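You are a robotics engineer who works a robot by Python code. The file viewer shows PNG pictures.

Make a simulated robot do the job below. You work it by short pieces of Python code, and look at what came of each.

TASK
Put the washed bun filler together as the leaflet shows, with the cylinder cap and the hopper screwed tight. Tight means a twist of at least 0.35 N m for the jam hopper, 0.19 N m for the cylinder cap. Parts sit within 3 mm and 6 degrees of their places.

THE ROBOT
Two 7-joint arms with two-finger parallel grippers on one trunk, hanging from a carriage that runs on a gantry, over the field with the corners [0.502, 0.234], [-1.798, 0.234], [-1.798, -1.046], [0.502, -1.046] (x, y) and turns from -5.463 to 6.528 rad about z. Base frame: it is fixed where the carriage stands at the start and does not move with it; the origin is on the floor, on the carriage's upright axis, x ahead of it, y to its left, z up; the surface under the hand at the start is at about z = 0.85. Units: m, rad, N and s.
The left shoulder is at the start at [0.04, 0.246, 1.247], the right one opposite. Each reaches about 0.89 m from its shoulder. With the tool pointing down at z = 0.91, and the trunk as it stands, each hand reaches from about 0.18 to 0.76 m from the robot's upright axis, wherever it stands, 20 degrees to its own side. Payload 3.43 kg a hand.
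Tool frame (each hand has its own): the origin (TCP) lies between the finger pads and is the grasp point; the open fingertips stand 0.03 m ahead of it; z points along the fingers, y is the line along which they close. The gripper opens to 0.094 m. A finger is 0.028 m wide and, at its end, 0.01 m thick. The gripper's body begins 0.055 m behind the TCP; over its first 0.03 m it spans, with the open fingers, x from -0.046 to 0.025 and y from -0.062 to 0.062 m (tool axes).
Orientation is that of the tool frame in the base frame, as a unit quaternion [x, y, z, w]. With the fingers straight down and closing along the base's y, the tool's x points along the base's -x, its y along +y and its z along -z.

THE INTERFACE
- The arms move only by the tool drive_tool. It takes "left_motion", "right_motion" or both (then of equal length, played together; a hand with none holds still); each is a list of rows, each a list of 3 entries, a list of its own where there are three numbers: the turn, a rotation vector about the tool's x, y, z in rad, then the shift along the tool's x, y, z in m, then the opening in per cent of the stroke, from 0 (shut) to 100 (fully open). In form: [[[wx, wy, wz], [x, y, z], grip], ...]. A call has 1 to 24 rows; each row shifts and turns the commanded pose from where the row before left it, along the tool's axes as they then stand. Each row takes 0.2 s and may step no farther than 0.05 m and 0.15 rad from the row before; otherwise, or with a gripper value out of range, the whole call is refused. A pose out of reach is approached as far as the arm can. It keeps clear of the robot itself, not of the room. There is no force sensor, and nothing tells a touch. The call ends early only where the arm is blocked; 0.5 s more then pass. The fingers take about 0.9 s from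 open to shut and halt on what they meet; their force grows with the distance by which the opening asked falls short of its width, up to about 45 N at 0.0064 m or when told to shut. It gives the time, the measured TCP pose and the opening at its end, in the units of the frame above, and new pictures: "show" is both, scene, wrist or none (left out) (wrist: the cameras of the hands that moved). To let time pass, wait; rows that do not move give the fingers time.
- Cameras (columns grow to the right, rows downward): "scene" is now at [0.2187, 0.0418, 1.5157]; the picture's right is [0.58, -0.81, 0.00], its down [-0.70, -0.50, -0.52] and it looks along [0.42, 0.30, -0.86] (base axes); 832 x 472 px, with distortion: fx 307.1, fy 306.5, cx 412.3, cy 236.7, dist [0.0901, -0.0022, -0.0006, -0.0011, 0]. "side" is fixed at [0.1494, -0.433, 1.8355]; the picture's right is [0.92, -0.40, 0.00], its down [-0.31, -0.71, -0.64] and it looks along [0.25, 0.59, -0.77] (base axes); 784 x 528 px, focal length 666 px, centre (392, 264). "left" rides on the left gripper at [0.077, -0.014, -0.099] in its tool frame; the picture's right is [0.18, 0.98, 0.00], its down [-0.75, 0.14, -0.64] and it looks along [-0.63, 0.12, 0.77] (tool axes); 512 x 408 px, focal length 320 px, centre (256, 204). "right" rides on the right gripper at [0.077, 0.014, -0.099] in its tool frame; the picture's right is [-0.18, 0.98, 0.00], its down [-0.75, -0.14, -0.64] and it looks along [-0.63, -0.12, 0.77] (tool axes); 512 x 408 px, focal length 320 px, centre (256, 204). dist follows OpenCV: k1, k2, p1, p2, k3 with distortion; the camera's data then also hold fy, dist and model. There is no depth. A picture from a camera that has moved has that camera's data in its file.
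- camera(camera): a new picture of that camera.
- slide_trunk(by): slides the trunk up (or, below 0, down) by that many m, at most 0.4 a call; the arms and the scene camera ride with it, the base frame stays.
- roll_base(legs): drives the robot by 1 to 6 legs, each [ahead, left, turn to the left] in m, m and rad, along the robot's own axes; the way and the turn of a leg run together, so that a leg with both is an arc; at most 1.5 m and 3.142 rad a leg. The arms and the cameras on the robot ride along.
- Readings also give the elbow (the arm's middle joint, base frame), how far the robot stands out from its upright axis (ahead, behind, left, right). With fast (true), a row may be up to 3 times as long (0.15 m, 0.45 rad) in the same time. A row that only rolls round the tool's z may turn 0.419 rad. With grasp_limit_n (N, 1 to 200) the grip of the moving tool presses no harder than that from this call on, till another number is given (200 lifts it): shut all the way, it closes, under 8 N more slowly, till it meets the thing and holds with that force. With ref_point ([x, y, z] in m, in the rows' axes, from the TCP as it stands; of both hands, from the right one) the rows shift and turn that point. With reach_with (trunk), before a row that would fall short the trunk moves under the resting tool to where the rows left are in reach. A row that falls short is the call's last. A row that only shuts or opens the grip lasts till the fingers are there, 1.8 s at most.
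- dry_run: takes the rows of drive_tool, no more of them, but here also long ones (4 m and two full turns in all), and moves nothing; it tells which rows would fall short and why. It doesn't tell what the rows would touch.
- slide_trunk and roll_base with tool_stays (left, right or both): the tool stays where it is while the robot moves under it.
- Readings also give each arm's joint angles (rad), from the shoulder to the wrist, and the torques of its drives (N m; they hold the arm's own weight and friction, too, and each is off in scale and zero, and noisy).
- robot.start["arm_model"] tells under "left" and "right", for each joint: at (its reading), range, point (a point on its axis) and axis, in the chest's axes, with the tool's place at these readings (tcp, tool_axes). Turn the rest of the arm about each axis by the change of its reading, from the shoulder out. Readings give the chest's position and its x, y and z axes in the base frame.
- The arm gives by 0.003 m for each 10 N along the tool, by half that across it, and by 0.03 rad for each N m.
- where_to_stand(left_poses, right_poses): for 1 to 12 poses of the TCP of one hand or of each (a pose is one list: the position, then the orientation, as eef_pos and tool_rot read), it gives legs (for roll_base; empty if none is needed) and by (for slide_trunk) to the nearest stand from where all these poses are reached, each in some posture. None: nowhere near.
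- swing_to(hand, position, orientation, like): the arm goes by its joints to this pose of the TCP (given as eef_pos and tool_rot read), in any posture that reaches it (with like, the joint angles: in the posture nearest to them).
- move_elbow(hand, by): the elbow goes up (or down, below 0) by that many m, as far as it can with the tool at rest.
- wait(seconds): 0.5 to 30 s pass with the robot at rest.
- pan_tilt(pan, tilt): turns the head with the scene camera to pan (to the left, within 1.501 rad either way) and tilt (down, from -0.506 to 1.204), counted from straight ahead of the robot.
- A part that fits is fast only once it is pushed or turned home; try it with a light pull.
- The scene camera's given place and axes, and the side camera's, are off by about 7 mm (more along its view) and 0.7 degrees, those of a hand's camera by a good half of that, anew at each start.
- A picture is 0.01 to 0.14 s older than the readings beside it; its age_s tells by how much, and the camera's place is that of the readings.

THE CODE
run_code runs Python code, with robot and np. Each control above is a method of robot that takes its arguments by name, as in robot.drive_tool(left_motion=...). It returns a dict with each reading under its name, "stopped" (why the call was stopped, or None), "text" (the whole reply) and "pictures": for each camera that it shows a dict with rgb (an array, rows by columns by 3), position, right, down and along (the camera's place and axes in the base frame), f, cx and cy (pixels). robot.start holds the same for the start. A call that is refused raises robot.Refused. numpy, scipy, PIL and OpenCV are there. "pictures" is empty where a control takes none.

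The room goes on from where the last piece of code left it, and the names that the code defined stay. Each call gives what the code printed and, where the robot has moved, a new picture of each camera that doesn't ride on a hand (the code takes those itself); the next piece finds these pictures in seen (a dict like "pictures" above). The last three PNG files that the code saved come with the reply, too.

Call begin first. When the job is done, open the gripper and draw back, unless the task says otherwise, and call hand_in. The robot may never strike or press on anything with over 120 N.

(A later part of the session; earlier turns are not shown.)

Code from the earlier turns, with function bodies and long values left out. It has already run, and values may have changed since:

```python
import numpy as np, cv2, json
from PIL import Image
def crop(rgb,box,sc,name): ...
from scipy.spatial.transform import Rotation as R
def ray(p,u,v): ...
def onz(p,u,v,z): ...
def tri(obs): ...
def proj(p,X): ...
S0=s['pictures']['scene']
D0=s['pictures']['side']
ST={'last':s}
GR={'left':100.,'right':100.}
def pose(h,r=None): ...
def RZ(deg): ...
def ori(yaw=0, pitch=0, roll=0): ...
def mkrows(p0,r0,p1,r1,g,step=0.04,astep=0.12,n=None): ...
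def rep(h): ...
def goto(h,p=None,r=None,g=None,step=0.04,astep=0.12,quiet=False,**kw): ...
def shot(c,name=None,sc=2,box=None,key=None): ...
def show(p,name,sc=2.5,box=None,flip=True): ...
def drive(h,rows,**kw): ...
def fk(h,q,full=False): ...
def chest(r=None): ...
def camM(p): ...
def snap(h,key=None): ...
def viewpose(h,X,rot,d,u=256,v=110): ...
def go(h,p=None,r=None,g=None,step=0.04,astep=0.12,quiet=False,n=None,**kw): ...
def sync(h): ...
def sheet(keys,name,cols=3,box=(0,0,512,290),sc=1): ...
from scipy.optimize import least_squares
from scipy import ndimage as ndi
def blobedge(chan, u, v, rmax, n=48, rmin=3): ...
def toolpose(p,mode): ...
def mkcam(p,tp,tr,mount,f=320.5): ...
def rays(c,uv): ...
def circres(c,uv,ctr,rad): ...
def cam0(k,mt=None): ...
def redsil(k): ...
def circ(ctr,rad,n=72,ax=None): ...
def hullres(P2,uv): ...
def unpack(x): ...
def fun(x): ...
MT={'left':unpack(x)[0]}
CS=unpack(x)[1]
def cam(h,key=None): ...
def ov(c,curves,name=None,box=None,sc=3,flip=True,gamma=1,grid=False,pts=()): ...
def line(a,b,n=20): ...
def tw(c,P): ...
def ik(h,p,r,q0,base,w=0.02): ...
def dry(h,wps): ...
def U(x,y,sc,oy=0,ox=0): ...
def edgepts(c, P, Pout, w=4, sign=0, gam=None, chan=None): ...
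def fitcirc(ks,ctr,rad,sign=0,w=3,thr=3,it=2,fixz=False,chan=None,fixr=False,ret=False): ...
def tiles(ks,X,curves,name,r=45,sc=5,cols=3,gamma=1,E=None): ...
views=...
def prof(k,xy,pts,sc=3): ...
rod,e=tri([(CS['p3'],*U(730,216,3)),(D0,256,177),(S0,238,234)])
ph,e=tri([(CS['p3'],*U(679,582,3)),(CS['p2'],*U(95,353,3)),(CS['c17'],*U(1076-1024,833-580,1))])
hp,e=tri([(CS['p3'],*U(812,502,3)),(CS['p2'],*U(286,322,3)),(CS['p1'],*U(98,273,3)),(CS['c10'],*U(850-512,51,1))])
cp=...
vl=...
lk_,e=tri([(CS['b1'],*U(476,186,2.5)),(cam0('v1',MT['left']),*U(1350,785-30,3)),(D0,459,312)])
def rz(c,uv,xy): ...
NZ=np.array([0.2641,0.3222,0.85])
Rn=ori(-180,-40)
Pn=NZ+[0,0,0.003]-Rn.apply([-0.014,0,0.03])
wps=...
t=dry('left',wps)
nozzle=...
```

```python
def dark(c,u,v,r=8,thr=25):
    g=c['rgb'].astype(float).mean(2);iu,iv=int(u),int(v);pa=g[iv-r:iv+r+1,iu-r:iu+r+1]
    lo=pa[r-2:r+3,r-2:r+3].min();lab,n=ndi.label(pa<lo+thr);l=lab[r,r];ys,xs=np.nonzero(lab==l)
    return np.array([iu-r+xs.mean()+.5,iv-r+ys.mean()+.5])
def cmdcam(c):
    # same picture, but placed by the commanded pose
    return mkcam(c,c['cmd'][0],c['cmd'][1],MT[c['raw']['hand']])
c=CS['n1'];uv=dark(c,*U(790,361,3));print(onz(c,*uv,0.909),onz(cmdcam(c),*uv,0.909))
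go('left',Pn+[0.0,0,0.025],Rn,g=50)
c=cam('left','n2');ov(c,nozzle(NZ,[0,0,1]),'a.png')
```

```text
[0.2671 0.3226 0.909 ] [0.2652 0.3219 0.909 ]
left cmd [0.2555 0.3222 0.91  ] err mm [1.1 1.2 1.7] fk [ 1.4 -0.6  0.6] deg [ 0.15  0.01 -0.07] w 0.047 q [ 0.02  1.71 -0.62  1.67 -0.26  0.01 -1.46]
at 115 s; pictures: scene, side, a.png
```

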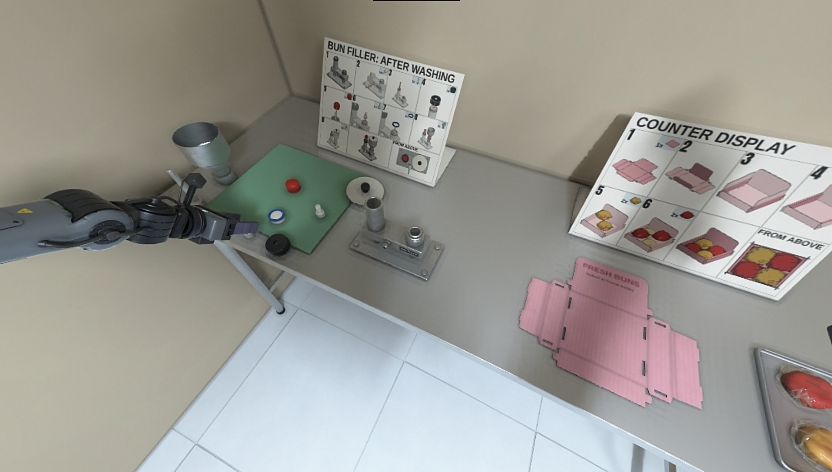

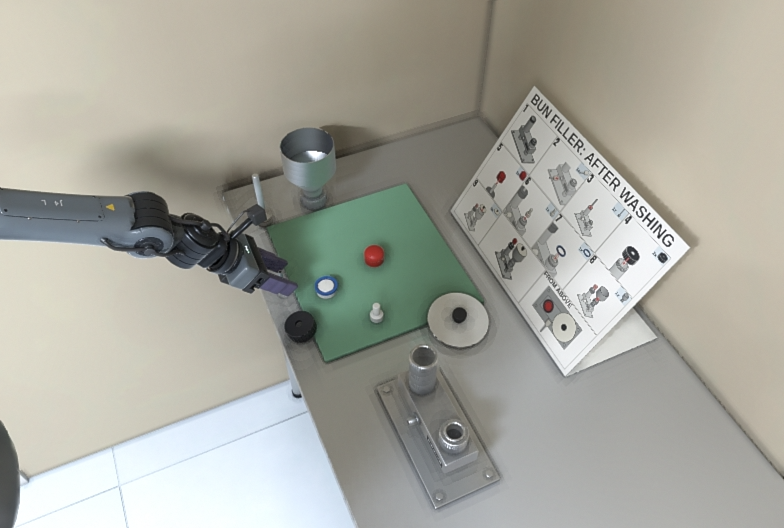

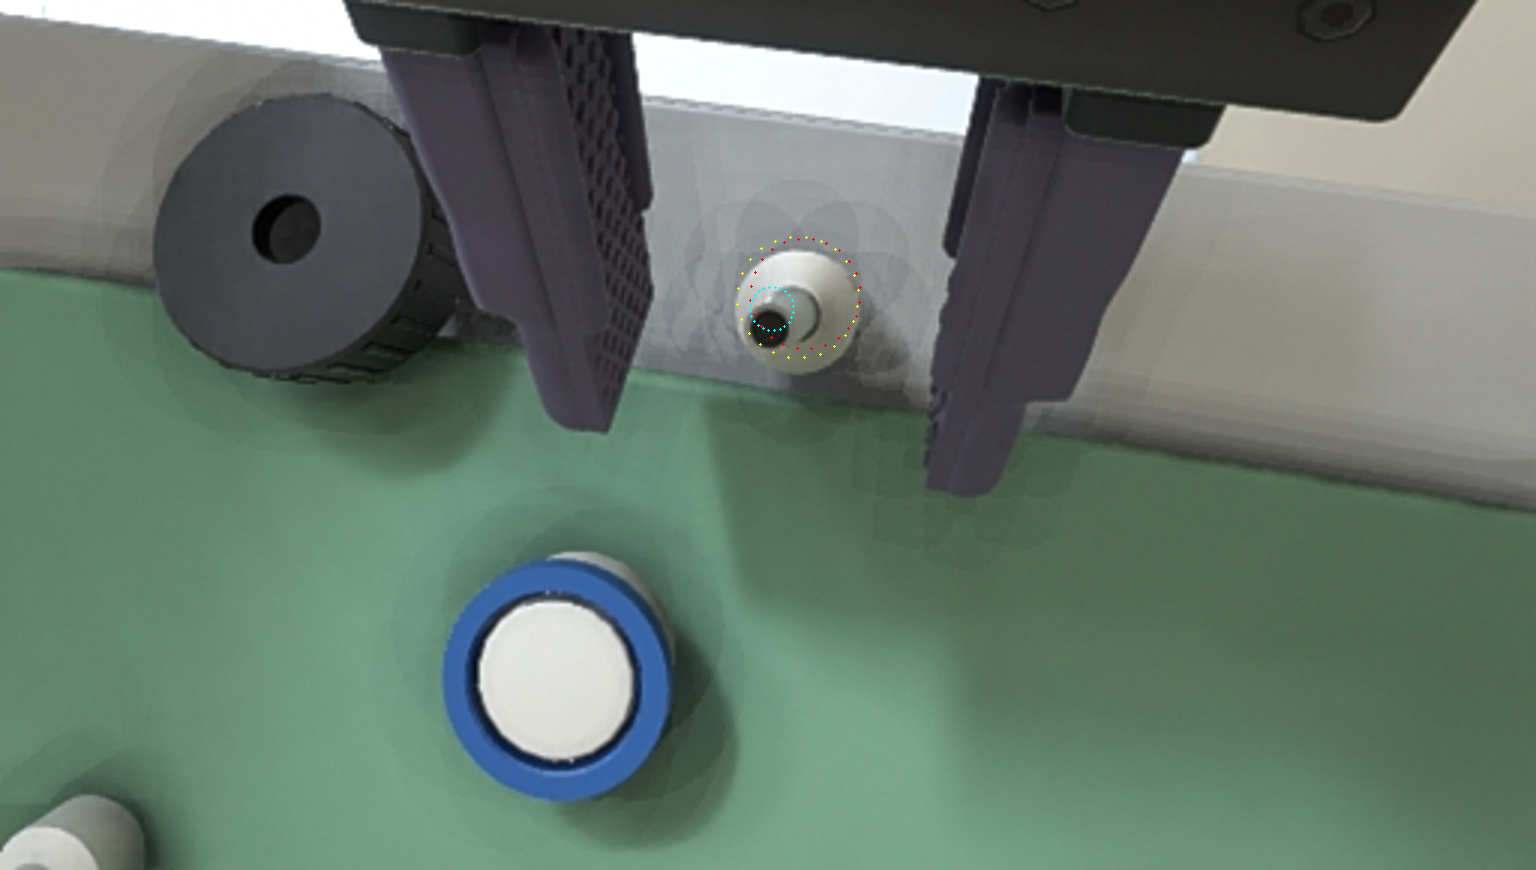

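```python
c=CS['n2'];uv=dark(c,*U(768,329,3),r=10);X=onz(cmdcam(c),*uv,0.908);print(onz(c,*uv,0.909),X)
Pg=Pn+[X[0]-NZ[0],X[1]-NZ[1],-0.001]
go('left',Pg,Rn,g=36,step=0.01)
def grip(h,g,lim=None,n=1):
    GR[h]=g;kw={'grasp_limit_n':lim} if lim else {}
    r=drive(h,[[[0,0,0],[0,0,0],float(g)]]*n,**kw);print('grip',h,r[h+'_gripper_width'],'tq',r[h+'_joint torques']);return r
cam('left','n3')
grip('left',0,6);grip('left',0,40,2)
cam('left','n4')
go('left',Pg+[0,0,0.03],step=0.015)
cam('left','n5')
tiles(['n3','n4','n5'],NZ+[0,0,.04],[],'a.png',r=70,sc=3.5)
```

```text
[0.267  0.3222 0.909 ] [0.2658 0.3218 0.908 ]
left cmd [0.2572 0.3218 0.884 ] err mm [ 2.3  0.8 -0.3] fk [2.3 0.4 1.2] deg [ 0.15  0.01 -0.07] w 0.0339 q [ 0.01  1.63 -0.6   1.62 -0.28 -0.01 -1.52]
grip left 0.0218 tq [9.46, 20.46, 8.56, -1.2, 1.5, -0.06, -0.06]
grip left 0.0211 tq [9.3, 20.59, 8.49, -1.69, 1.46, -0.11, -0.02]
left cmd [0.2572 0.3218 0.914 ] err mm [0.3 1.  0.6] fk [ 1.7 -0.3  0.4] deg [ 0.15  0.01 -0.07] w 0.0211 q [ 0.02  1.71 -0.61  1.67 -0.27  0.01 -1.45]
at 120 s; pictures: scene, side, a.png
```

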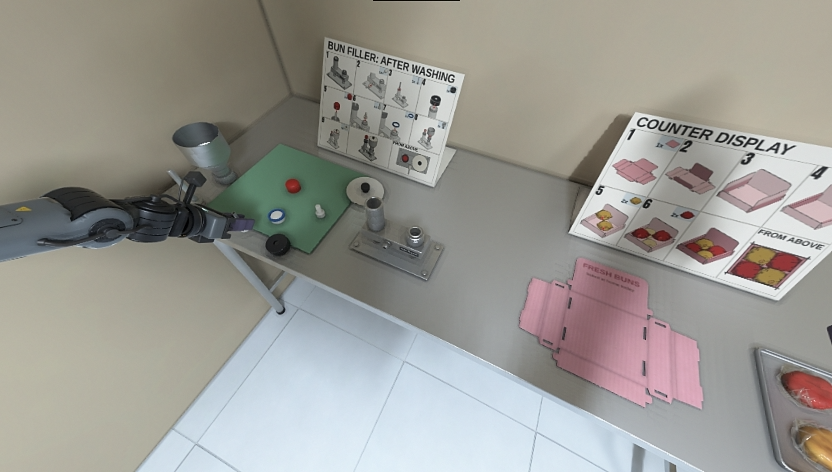

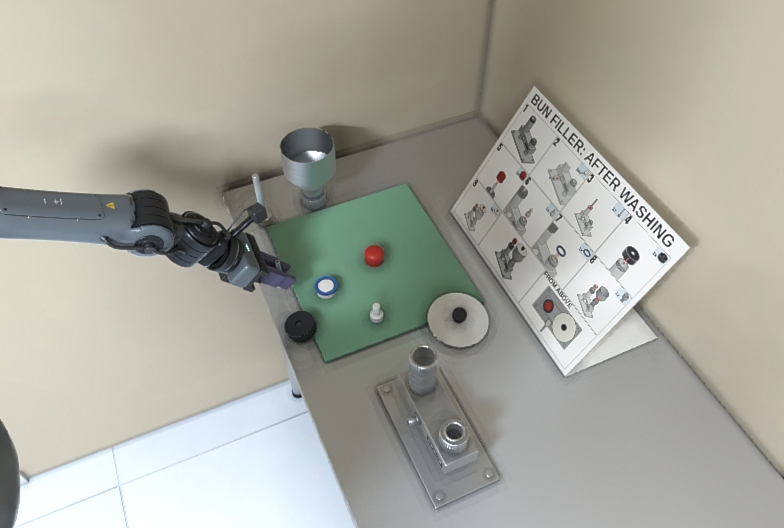

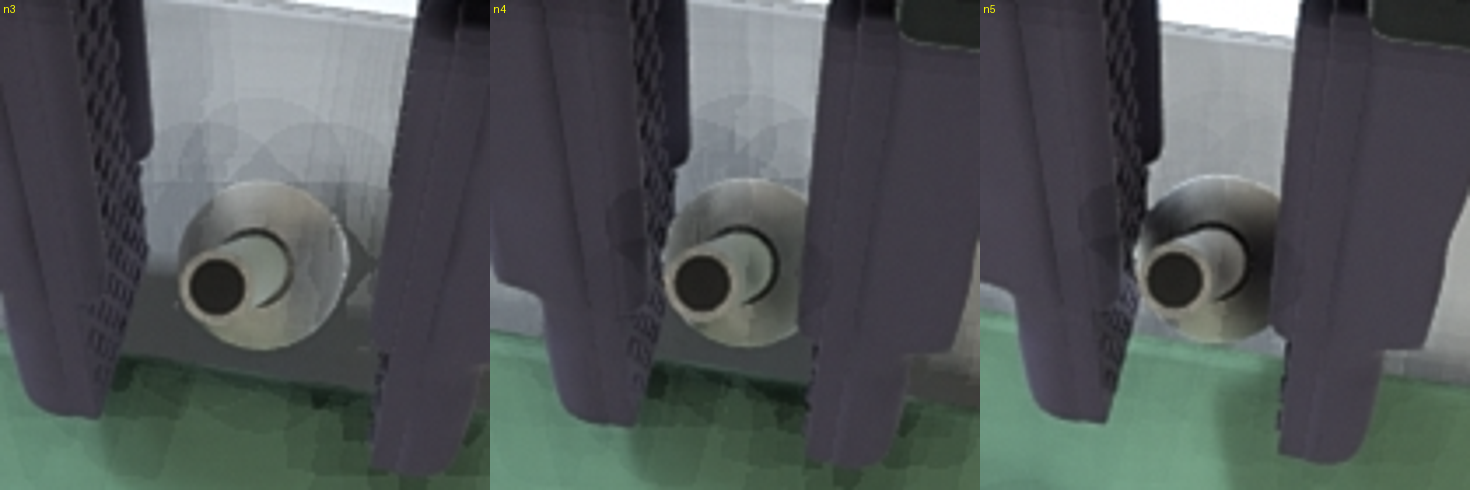

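```python
def toolcam(c):
    return mkcam(c,np.zeros(3),R.identity(),MT[c['raw']['hand']])
for k in ['n3','n4','n5']:
    c=CS[k];uv=proj(cmdcam(CS['n3']),[0.2658,0.3218,0.908])[0];d=dark(c,*uv,r=12);print(k,d)
c4=cmdcam(CS['n4']);c4['rgb']=CS['n5']['rgb'];CS['tmp']=c4
tip=onz(c4,*d,0.908);print(tip)
x,E=fitcirc(['tmp'],np.array([tip[0],tip[1],0.867]),0.011,sign=0,w=3,fixz=True,fixr=True,ret=True,thr=6)
tiles(['tmp'],tip,[circ(x[:3],.011,30),circ(np.r_[tip[:2],.867],.011,30)],'a.png',r=40,sc=10,cols=1,E=E)
NZt=Rn.inv().apply(np.r_[x[:2],0.849]-Pg);NZa=Rn.inv().apply([0,0,1.]);print(NZt,NZa)
Ri=ori(0,50);SP=np.array([0.3525,-0.0313,0.9039]);Pi=SP-Ri.apply(NZt);print(Pi,Ri.apply(NZa))
wps=[([0.24,0.30,1.04],Rn),([0.27,0.10,1.08],ori(-160,-20)),([0.29,0.0,1.10],ori(-90,0)),([0.29,-0.03,1.08],ori(-10,10)),([0.28,-0.03,0.99],ori(0,40)),(Pi+[-0.03,0,0.025],Ri),(Pi+[0.02,0,0],Ri)]
print(dry('left',wps))
```

```text
n3 [261.8617 181.    ]
n4 [262.3958 181.9948]
n5 [262.4067 182.0337]
[0.265  0.3216 0.908 ]
circle [0.2649 0.3217 0.867  0.011 ] rms 0.99 38
[-0.0166  0.0001  0.0317] [ 0.6428 -0.     -0.766 ]
[ 0.3175 -0.0314  0.9116] [-1. -0. -0.]
every row is in reach
at 120 s; pictures: scene, side, a.png
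```

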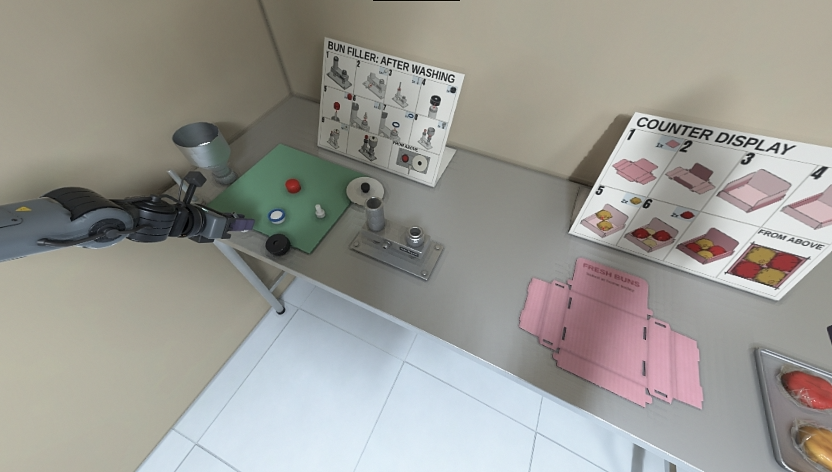

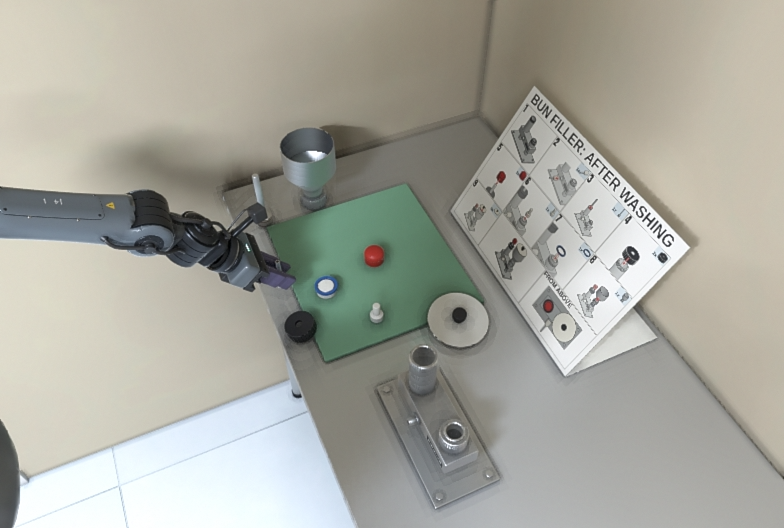

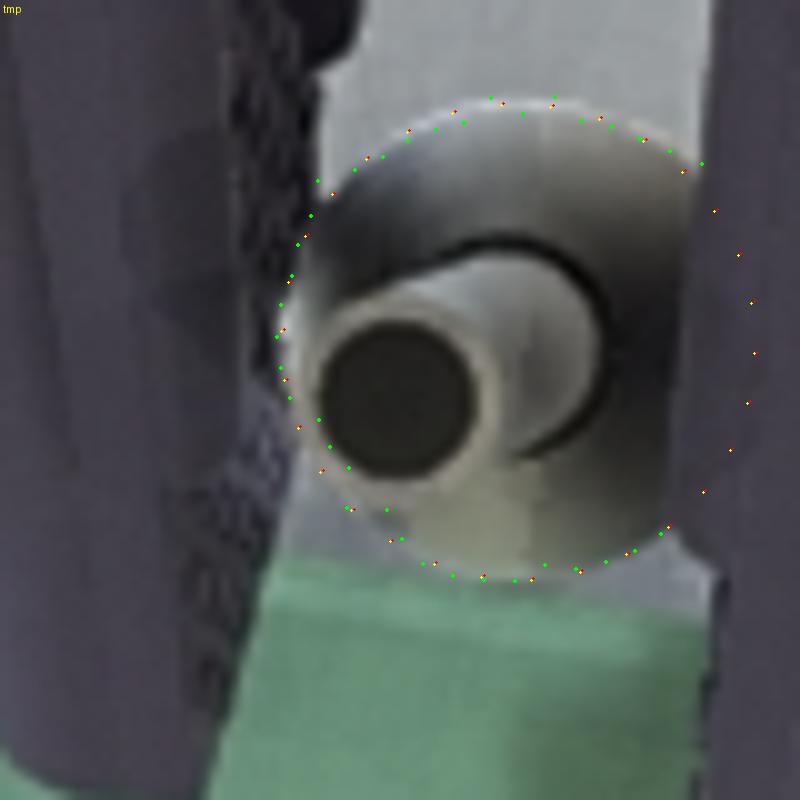

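```python
for P,ro in wps[:-2]: go('left',P,ro)
go('left',Pi+[-0.012,0,0.022],Ri)
c=cam('left','s1');cc=cmdcam(c)
ov(cc,[circ(SP,.004,16,[1,0,0])]+nozzle(tw(cc,NZt),Ri.apply(NZa)),'a.png')
print(dark(c,262.4,182,r=12))
```

```text
left cmd [0.24 0.3  1.04] err mm [-1.1  2.   0.5] fk [-0.4  0.9  0.4] deg [ 0.15  0.01 -0.07] w 0.0211 q [ 0.17  2.07 -0.7   1.91 -0.26  0.1  -1.21]
left cmd [0.27 0.1  1.08] err mm [-2.5  0.9  1.3] fk [-2.4  0.7  1.8] deg [ 0.13 -0.09 -0.1 ] w 0.0211 q [-0.43  2.35  0.29  2.07 -0.88  0.13 -0.25]
left cmd [0.29 0.   1.1 ] err mm [-0.5  1.1 -0.6] fk [-0.8  1.1 -0.6] deg [-0.08 -0.08 -0.32] w 0.0211 q [-0.8   2.48  0.78  1.75 -1.21  0.53  0.95]
left cmd [ 0.29 -0.03  1.08] err mm [ 0.1  1.5 -0.2] fk [-0.5  1.5  0.9] deg [-0.28  0.    0.07] w 0.0211 q [-0.88  2.37  0.93  1.91 -1.17  0.27  2.48]
left cmd [ 0.28 -0.03  0.99] err mm [-1.   0.1  1.4] fk [-1.5 -0.2  0.6] deg [-0.25  0.01  0.03] w 0.0211 q [-0.99  2.26  0.7   2.26 -0.77 -0.61  2.72]
left cmd [ 0.3055 -0.0314  0.9336] err mm [-2.   0.6  0.4] fk [-1.6  0.1  0.3] deg [-0.06 -0.05 -0.15] w 0.0211 q [-1.16  2.32  0.55  2.16 -0.3  -0.88  2.44]
[262.3785 181.6878]
at 131 s; pictures: scene, side, a.png
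```

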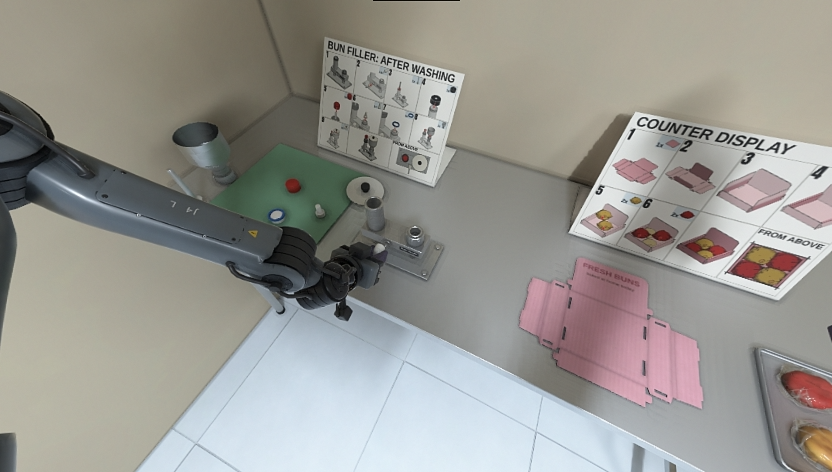

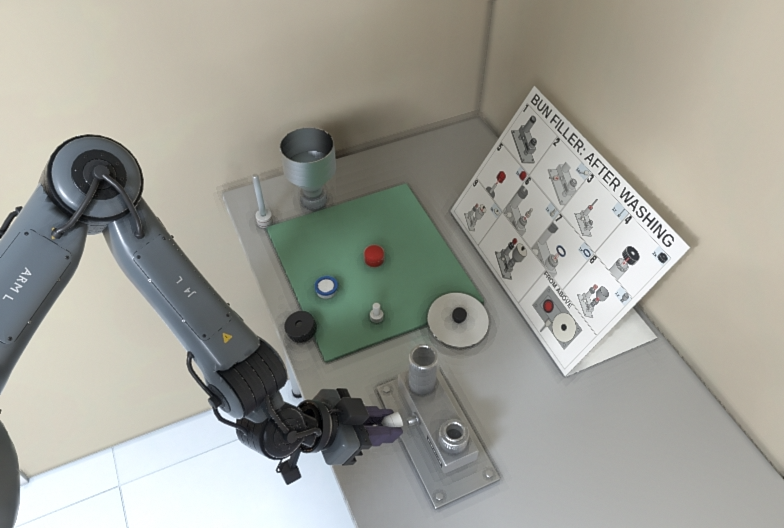

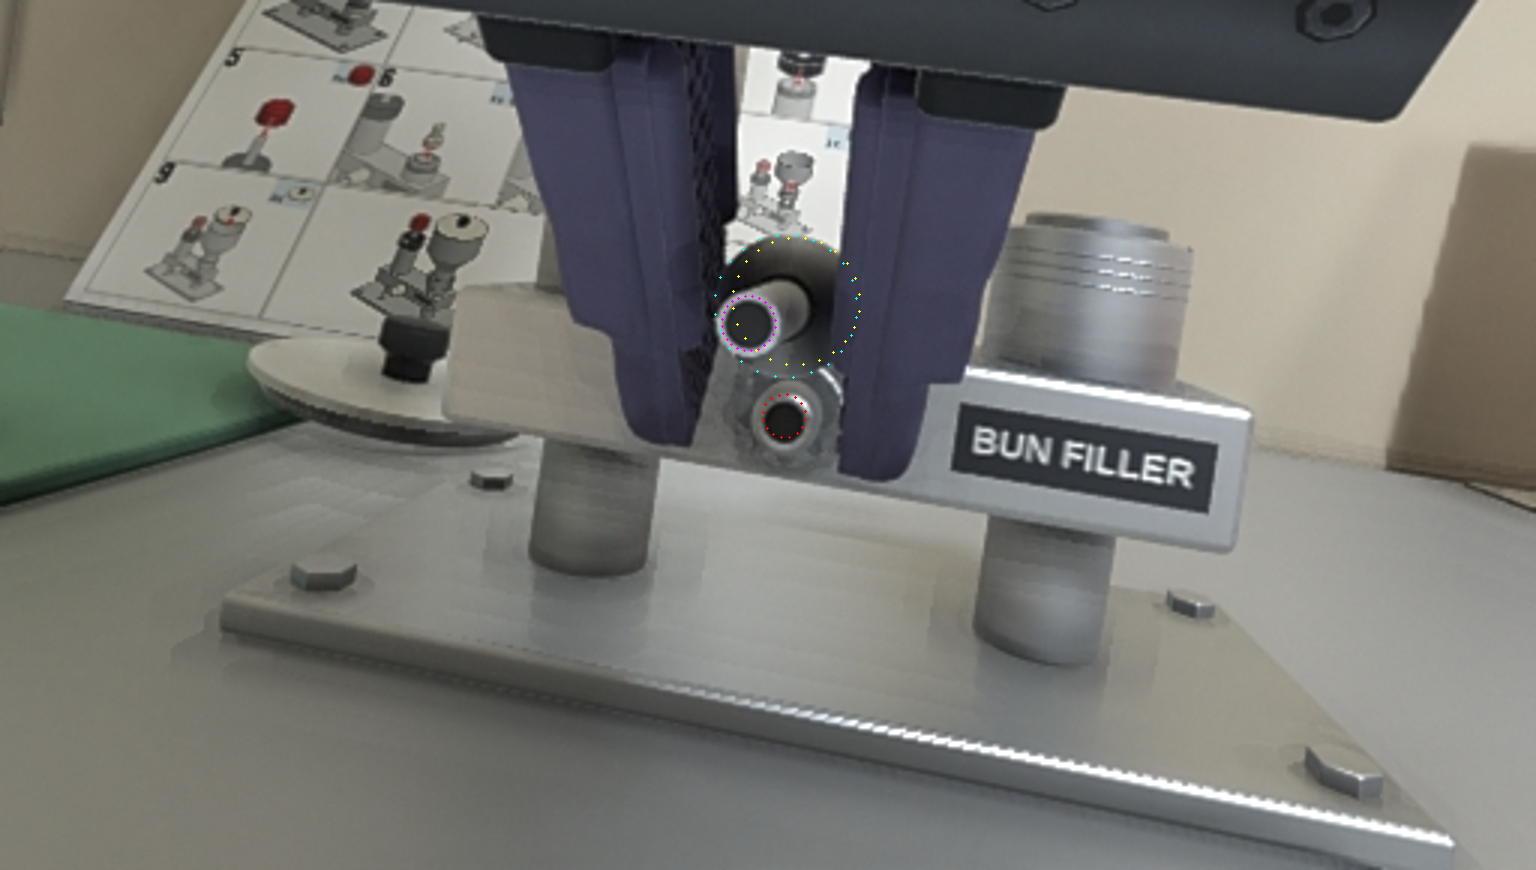

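```python
def onx(c,u,v,x):
    o,d=ray(c,u,v);return o+d*(x-o[0])/d[0]
SPc=onx(cc,*dark(c,*U(785,420,3),r=10),0.3535);print('spigot in cmd frame',SPc)
print('label',tri([(CS['b10'],*U(921,1198,2.5,725)),(CS['s1'],*U(1211,512,3)),(CS['b9'],*U(887,517,2.5)),(CS['b1'],*U(1009,608,2.5))]))
def rect(c,o,e1,e2,n1,n2,step):
    a,b=np.meshgrid(np.arange(n1)*step,np.arange(n2)*step);P=np.array(o)+a[...,None]*np.array(e1)+b[...,None]*np.array(e2)
    uv=proj(c,P.reshape(-1,3)).reshape(n2,n1,2)-.5
    return cv2.remap(c['rgb'].astype(np.float32).mean(2),uv[...,0].astype(np.float32),uv[...,1].astype(np.float32),cv2.INTER_CUBIC)
def labelshift(c):
    o=[0.3715,-0.066,0.920];A=rect(cmdcam(CS['s1']),o,[0,-1,0],[0,0,-1],280,150,0.0002);B=rect(c,o,[0,-1,0],[0,0,-1],280,150,0.0002)
    T=A[25:-25,60:-25];m=cv2.matchTemplate(B,T,cv2.TM_CCOEFF_NORMED);_,mx,_,(i,j)=cv2.minMaxLoc(m)
    Image.fromarray(np.vstack([A,B]).clip(0,255).astype(np.uint8)).resize((560,600)).save('b.png')
    return np.array([0,-(i-60)*.0002,-(j-25)*.0002]),mx
Pi=SPc-Ri.apply(NZt)
print(dry('left',[(Pi+[-0.006,0,0],Ri),(Pi+[0.022,0,0],Ri)]))
go('left',Pi+[-0.006,0,0],Ri,step=0.012)
c=cam('left','s2');cc=cmdcam(c);print(labelshift(cc))
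ov(cc,[circ(SPc,.004,16,[1,0,0])]+nozzle(tw(cc,NZt),Ri.apply(NZa)),'a.png')
print(ST['last']['left_joint torques'])
```

```text
spigot in cmd frame [ 0.3535 -0.0314  0.9026]
label (array([ 0.367 , -0.1146,  0.8971]), [0.0005, 0.0004, 0.0012, 0.0006])
every row is in reach
left cmd [ 0.3125 -0.0314  0.9103] err mm [-0.1 -0.3  0.3] fk [-2.  -0.4 -0. ] deg [-0.11 -0.05 -0.3 ] w 0.0211 q [-1.16  2.46  0.42  2.1  -0.17 -0.87  2.5 ]
(array([ 0.    , -0.0006,  0.0006]), 0.9873090982437134)
[17.58, 3.51, 5.69, -0.68, 1.02, -0.7, -0.08]
at 132 s; pictures: scene, side, b.png, a.png
```

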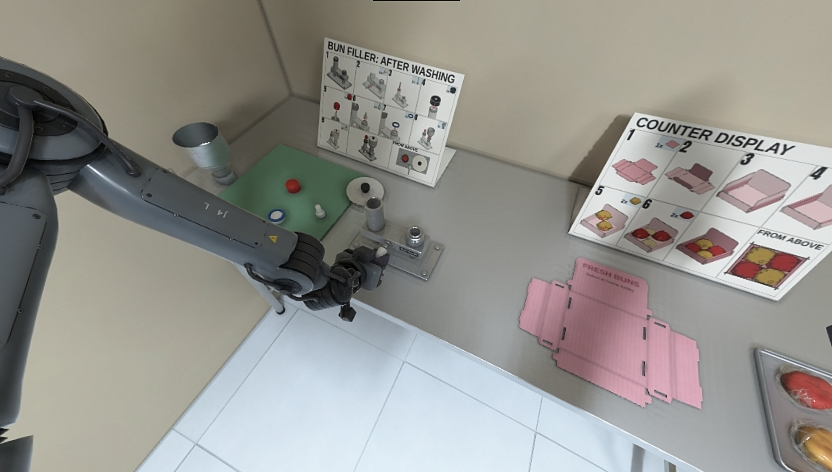

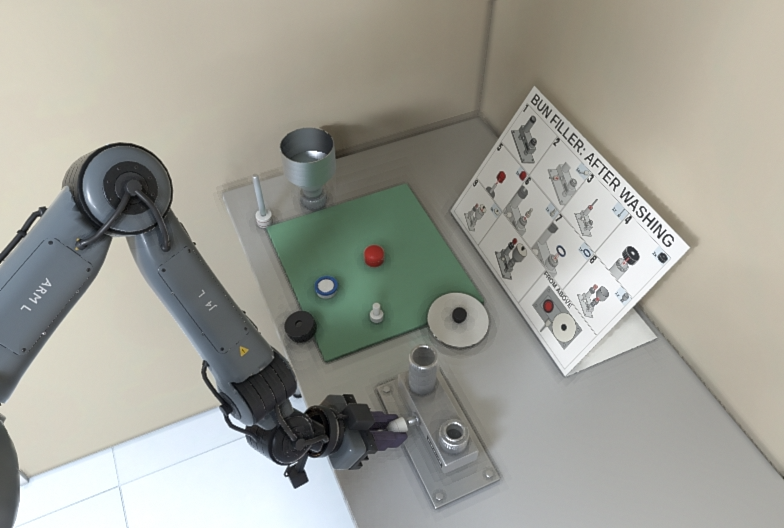

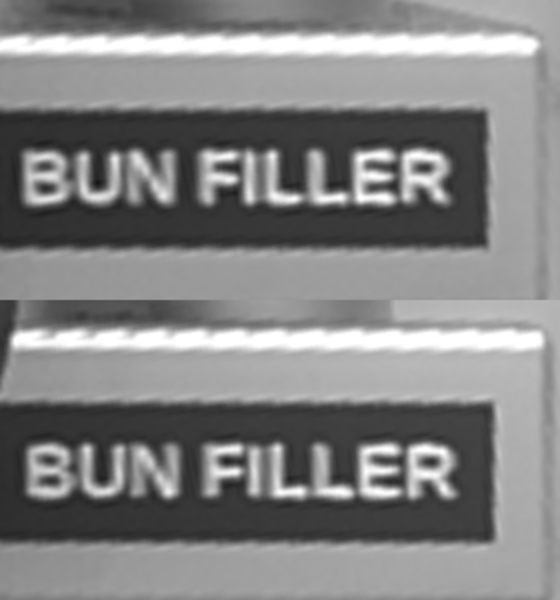

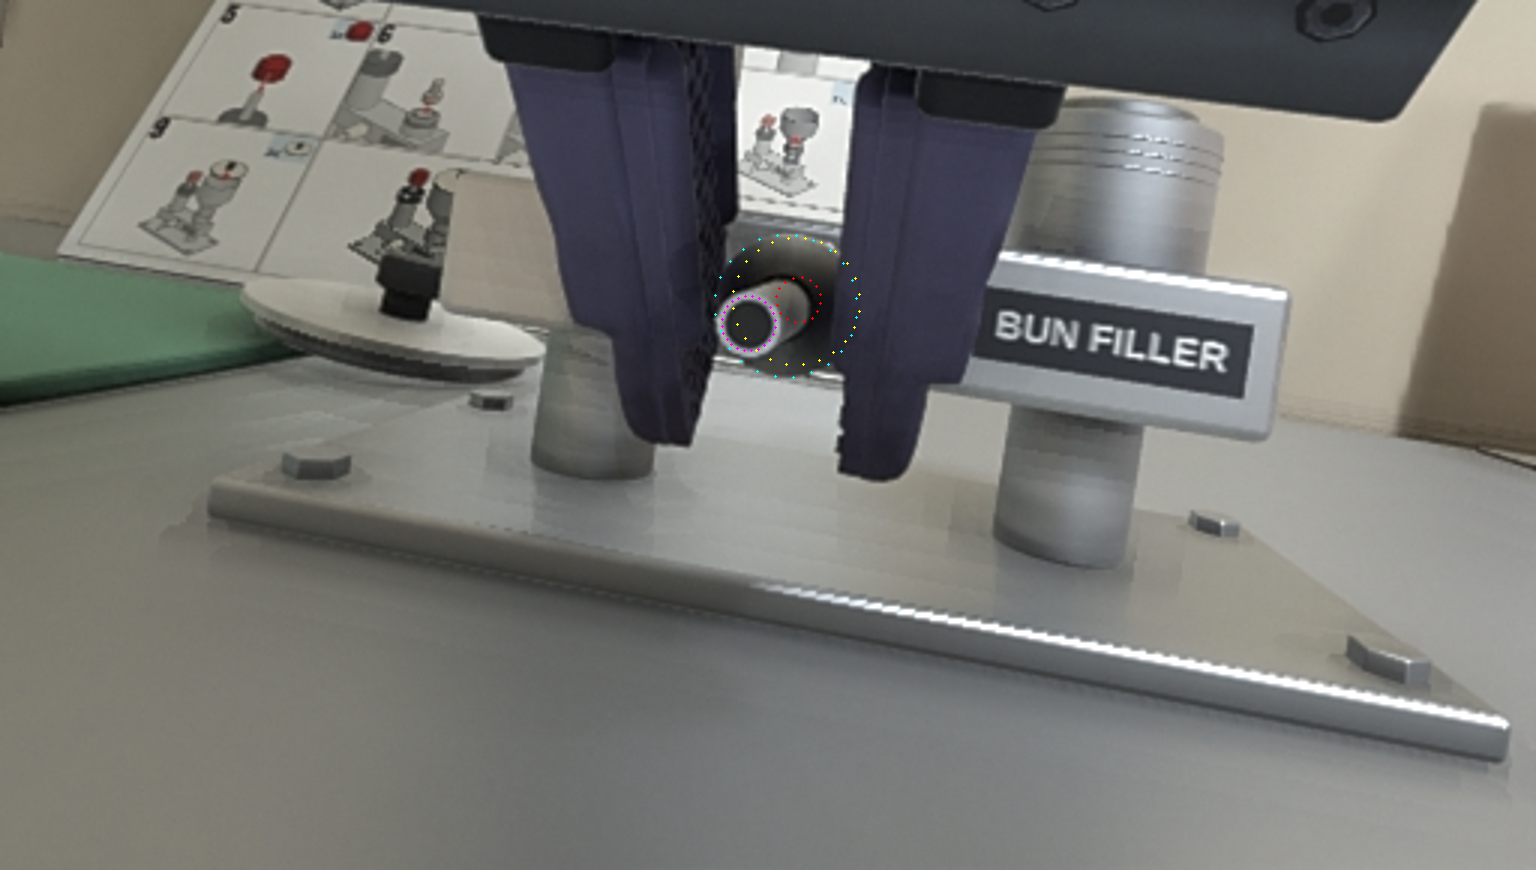

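```python
def wrench(h,r,tau0):
    q=r[h+'_joint angles'];tcp,T,P,A=fk(h,q,True);J=np.vstack([np.cross(A,tcp-P).T,A.T])
    dt=np.array(r[h+'_joint torques'])-tau0;sg=np.array([.8,.8,.5,.4,.08,.08,.05])
    Aa=np.vstack([J.T/sg[:,None],np.diag([1/50]*3+[1/.5]*3)]);w=np.linalg.lstsq(Aa,np.r_[dt/sg,np.zeros(6)],rcond=None)[0]
    return w,dt
def tq(h): return np.array(ST['last'][h+'_joint torques'])
def labelshift(c,x=0.368):
    o=[x,-0.066,0.920];A=rect(cmdcam(CS['s1']),o,[0,-1,0],[0,0,-1],280,150,0.0002);B=rect(c,o,[0,-1,0],[0,0,-1],280,150,0.0002)
    T=A[25:-25,60:-25];m=cv2.matchTemplate(B,T,cv2.TM_CCOEFF_NORMED);_,mx,_,(i,j)=cv2.minMaxLoc(m)
    return np.array([0,-(i-60)*.0002,-(j-25)*.0002]),round(mx,2)
sh,_=labelshift(cc);print(sh)
Pi2=Pi+sh*0.7
go('left',Pi2+[-0.003,0,0],Ri);t0_=tq('left')
for d in (0.000,0.003,0.006,0.009):
    go('left',Pi2+[d,0,0],Ri,n=2);w,dt=wrench('left',ST['last'],t0_);c=cam('left','s3');cc=cmdcam(c)
    print('  d',d,'F',np.round(w,2),'dt',np.round(dt,2),labelshift(cc),dark(c,262.4,182,r=12))
    if w[0]>15:break
ov(cc,nozzle(tw(cc,NZt),Ri.apply(NZa)),'a.png')
```

```text
[ 0.     -0.0004  0.0002]
left cmd [ 0.3155 -0.0317  0.9104] err mm [-0.2  1.7 -1.3] fk [-2.  -0.1 -0.4] deg [-0.11 -0.05 -0.3 ] w 0.0211 q [-1.16  2.46  0.43  2.09 -0.18 -0.87  2.5 ]
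left cmd [ 0.3185 -0.0317  0.9104] err mm [-0.1  1.4  0.4] fk [0.  0.5 0.4] deg [-0.11 -0.05 -0.3 ] w 0.0211 q [-1.16  2.48  0.42  2.08 -0.18 -0.86  2.52]
  d 0.0 F [ 1.55 -1.   -1.35  0.19  0.25  0.25] dt [-1.   -0.47  0.77 -0.29 -0.13  0.13  0.02] (array([ 0.    , -0.0008,  0.0006]), 0.99) [262.3407 181.6703]
left cmd [ 0.3215 -0.0317  0.9104] err mm [-1.5  0.6  0.9] fk [-1.1  0.9  0.2] deg [-0.06 -0.05 -0.15] w 0.0211 q [-1.16  2.48  0.43  2.07 -0.18 -0.85  2.52]
  d 0.003 F [ 5.55 -2.64 -4.01  0.31  0.17  0.46] dt [-0.55  1.38  1.1  -1.42  0.13  0.02  0.07] (array([ 0.    , -0.0008,  0.0002]), 0.98) [262.3674 181.6768]
left cmd [ 0.3245 -0.0317  0.9104] err mm [-2.6  0.4  1.4] fk [-1.7  1.5  2.1] deg [0.  0.2 0. ] w 0.0211 q [-1.16  2.48  0.43  2.06 -0.19 -0.84  2.52]
  d 0.006 F [ 5.95 -2.01 -1.33  0.24  0.13  0.39] dt [ 0.97  1.06  1.72 -1.98  0.39 -0.37  0.08] (array([ 0.    , -0.0002,  0.0004]), 0.98) [262.3634 181.6366]
left cmd [ 0.3275 -0.0317  0.9104] err mm [-4.4  1.7  0.3] fk [-2.9  0.5  1.7] deg [0.  0.2 0. ] w 0.0211 q [-1.16  2.48  0.44  2.06 -0.2  -0.83  2.52]
  d 0.009 F [ 8.2  -2.15 -1.17  0.24  0.28  0.22] dt [ 1.8   1.04  2.24 -2.69  0.53 -0.4  -0.03] (array([0.    , 0.    , 0.0004]), 0.98) [262.3634 181.6366]
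at 135 s; pictures: scene, side, a.png
```

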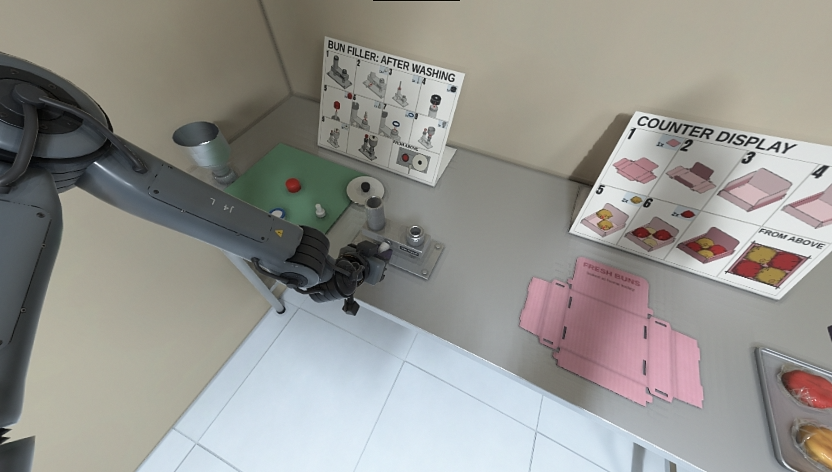

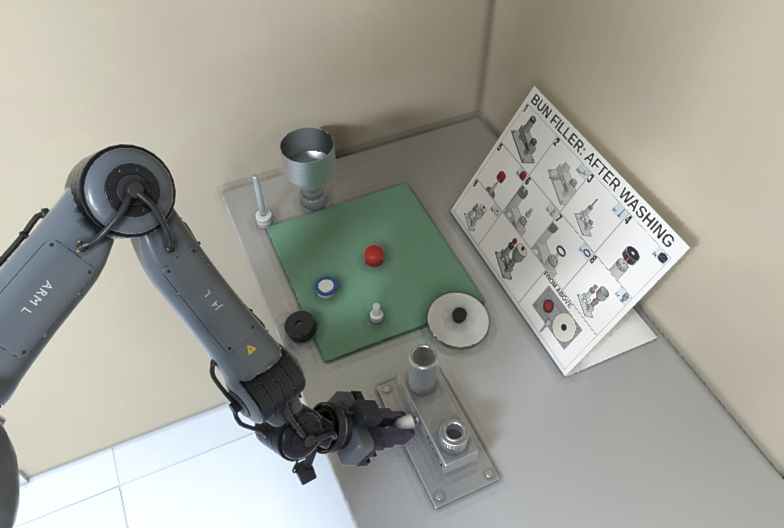

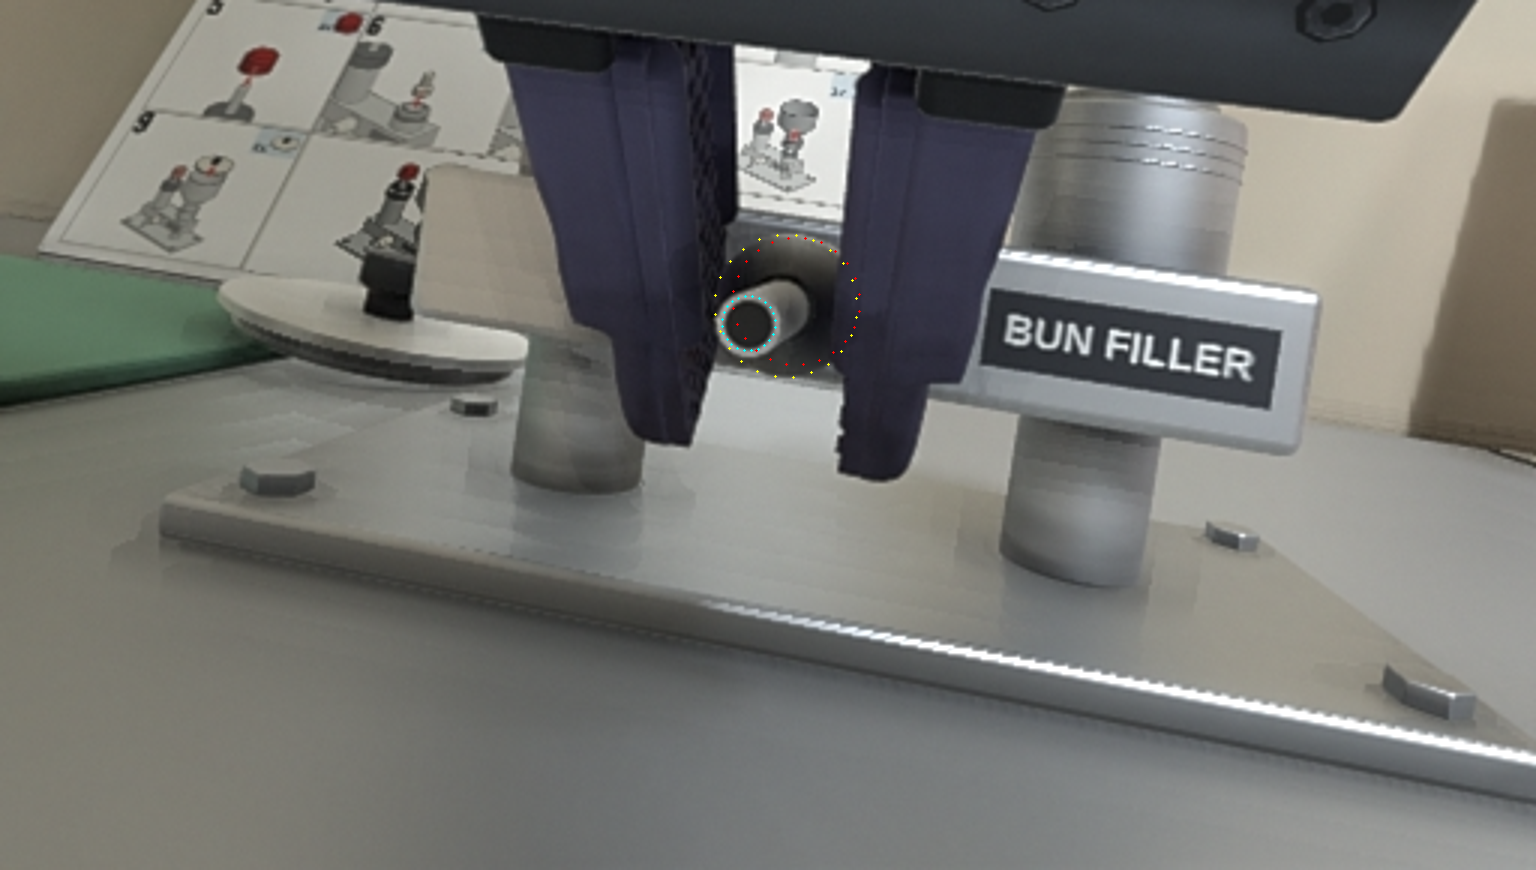

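```python
def track(c0,c1,uv,r=10,sr=25):
    g0=cv2.cvtColor(c0['rgb'],cv2.COLOR_RGB2GRAY);g1=cv2.cvtColor(c1['rgb'],cv2.COLOR_RGB2GRAY)
    p0=(np.array(uv,np.float32)-.5).reshape(-1,1,2)
    p1,st,er=cv2.calcOpticalFlowPyrLK(g0,g1,p0,None,winSize=(2*r+1,2*r+1),maxLevel=2,criteria=(3,50,.001))
    return p1[:,0]+.5
ref=cmdcam(CS['s2']);UV=np.array([U(1220,355,3),U(1050,335,3),U(315,465,3),U(1385,662,3),U(1213,522,3),U(490,400,3),U(220,490,3),U(1280,295,3),U(1265,435,3)])
PW=np.array([onx(ref,*UV[0],.368),onx(ref,*UV[1],.368),onx(ref,*UV[2],.354),onx(ref,*UV[3],.354),onx(ref,*UV[4],.44),onx(ref,*UV[5],.44),onx(ref,*UV[6],.344),onx(ref,*UV[7],.369),onx(ref,*UV[8],.369)])
def vo(c,ref,UV,PW,sig=0.003):
    cc=cmdcam(c);g0=cv2.cvtColor(ref['rgb'],cv2.COLOR_RGB2GRAY);g1=cv2.cvtColor(c['rgb'],cv2.COLOR_RGB2GRAY)
    p1,st,er=cv2.calcOpticalFlowPyrLK(g0,g1,(UV-.5).astype(np.float32).reshape(-1,1,2),(proj(cc,PW)-.5).astype(np.float32).reshape(-1,1,2),winSize=(19,19),maxLevel=1,criteria=(3,50,.001),flags=cv2.OPTFLOW_USE_INITIAL_FLOW)
    uv=p1[:,0]+.5;mt=MT[c['raw']['hand']]
    f=lambda x:np.r_[(proj(mkcam(c,cc['tp']+x[:3],R.from_rotvec(x[3:])*cc['tr'],mt),PW)-uv).ravel()/.3,x[3:]/sig]
    so=least_squares(f,np.zeros(6),x_scale=.001,loss='cauchy');return cc['tp']+so.x[:3],np.round(np.degrees(so.x[3:]),2)
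print(vo(CS['s3'],ref,UV,PW))
for d in (0.012,0.015,0.018,0.021):
    go('left',Pi2+[d,0,0],Ri,n=2);w,dt=wrench('left',ST['last'],t0_);c=cam('left','s3');cc=cmdcam(c)
    print('  d',d,'F',np.round(w,2),vo(c,ref,UV,PW),dark(c,262.4,182,r=12))
    if w[0]>25:break
ov(cc,[],'a.png')
```

```text
(array([ 0.3249, -0.0314,  0.9105]), array([0.01, 0.19, 0.04]))
left cmd [ 0.3305 -0.0317  0.9104] err mm [-4.2  0.8  0.7] fk [-3.8  2.6  0.3] deg [-0.01  0.1  -0.26] w 0.0211 q [-1.16  2.49  0.43  2.05 -0.19 -0.83  2.53]
  d 0.012 F [ 9.53 -0.33 -2.02  0.07  0.31  0.15] (array([ 0.3264, -0.0315,  0.9105]), array([0.07, 0.17, 0.03])) [262.3486 181.6405]
left cmd [ 0.3335 -0.0317  0.9104] err mm [-7.2  0.6  1. ] fk [-7.2  2.4 -0.2] deg [-0.01  0.1  -0.26] w 0.0211 q [-1.16  2.49  0.43  2.05 -0.19 -0.83  2.53]
  d 0.015 F [14.24 -0.64 -3.92  0.19  0.55  0.3 ] (array([ 0.3268, -0.0314,  0.9106]), array([ 0.07,  0.25, -0.05])) [262.3297 181.6593]
left cmd [ 0.3365 -0.0317  0.9104] err mm [-6.2  0.9  1.5] fk [-4.8  1.8  0.9] deg [ 0.05  0.1  -0.1 ] w 0.0211 q [-1.16  2.5   0.44  2.03 -0.2  -0.82  2.53]
  d 0.018 F [13.29 -2.23 -3.97  0.18  0.23  0.34] (array([ 0.3308, -0.0314,  0.9106]), array([0.12, 0.21, 0.01])) [262.3297 181.6593]
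left cmd [ 0.3395 -0.0317  0.9104] err mm [-9.2  0.9  1.5] fk [-10.1   0.6   0.6] deg [ 0.05  0.1  -0.1 ] w 0.0211 q [-1.15  2.51  0.42  2.04 -0.2  -0.82  2.55]
  d 0.021 F [18.79 -1.64 -6.45  0.12  0.22  0.16] (array([ 0.3309, -0.0314,  0.9105]), array([0.13, 0.12, 0.03])) [262.3297 181.6593]
at 138 s; pictures: scene, side, a.png
```

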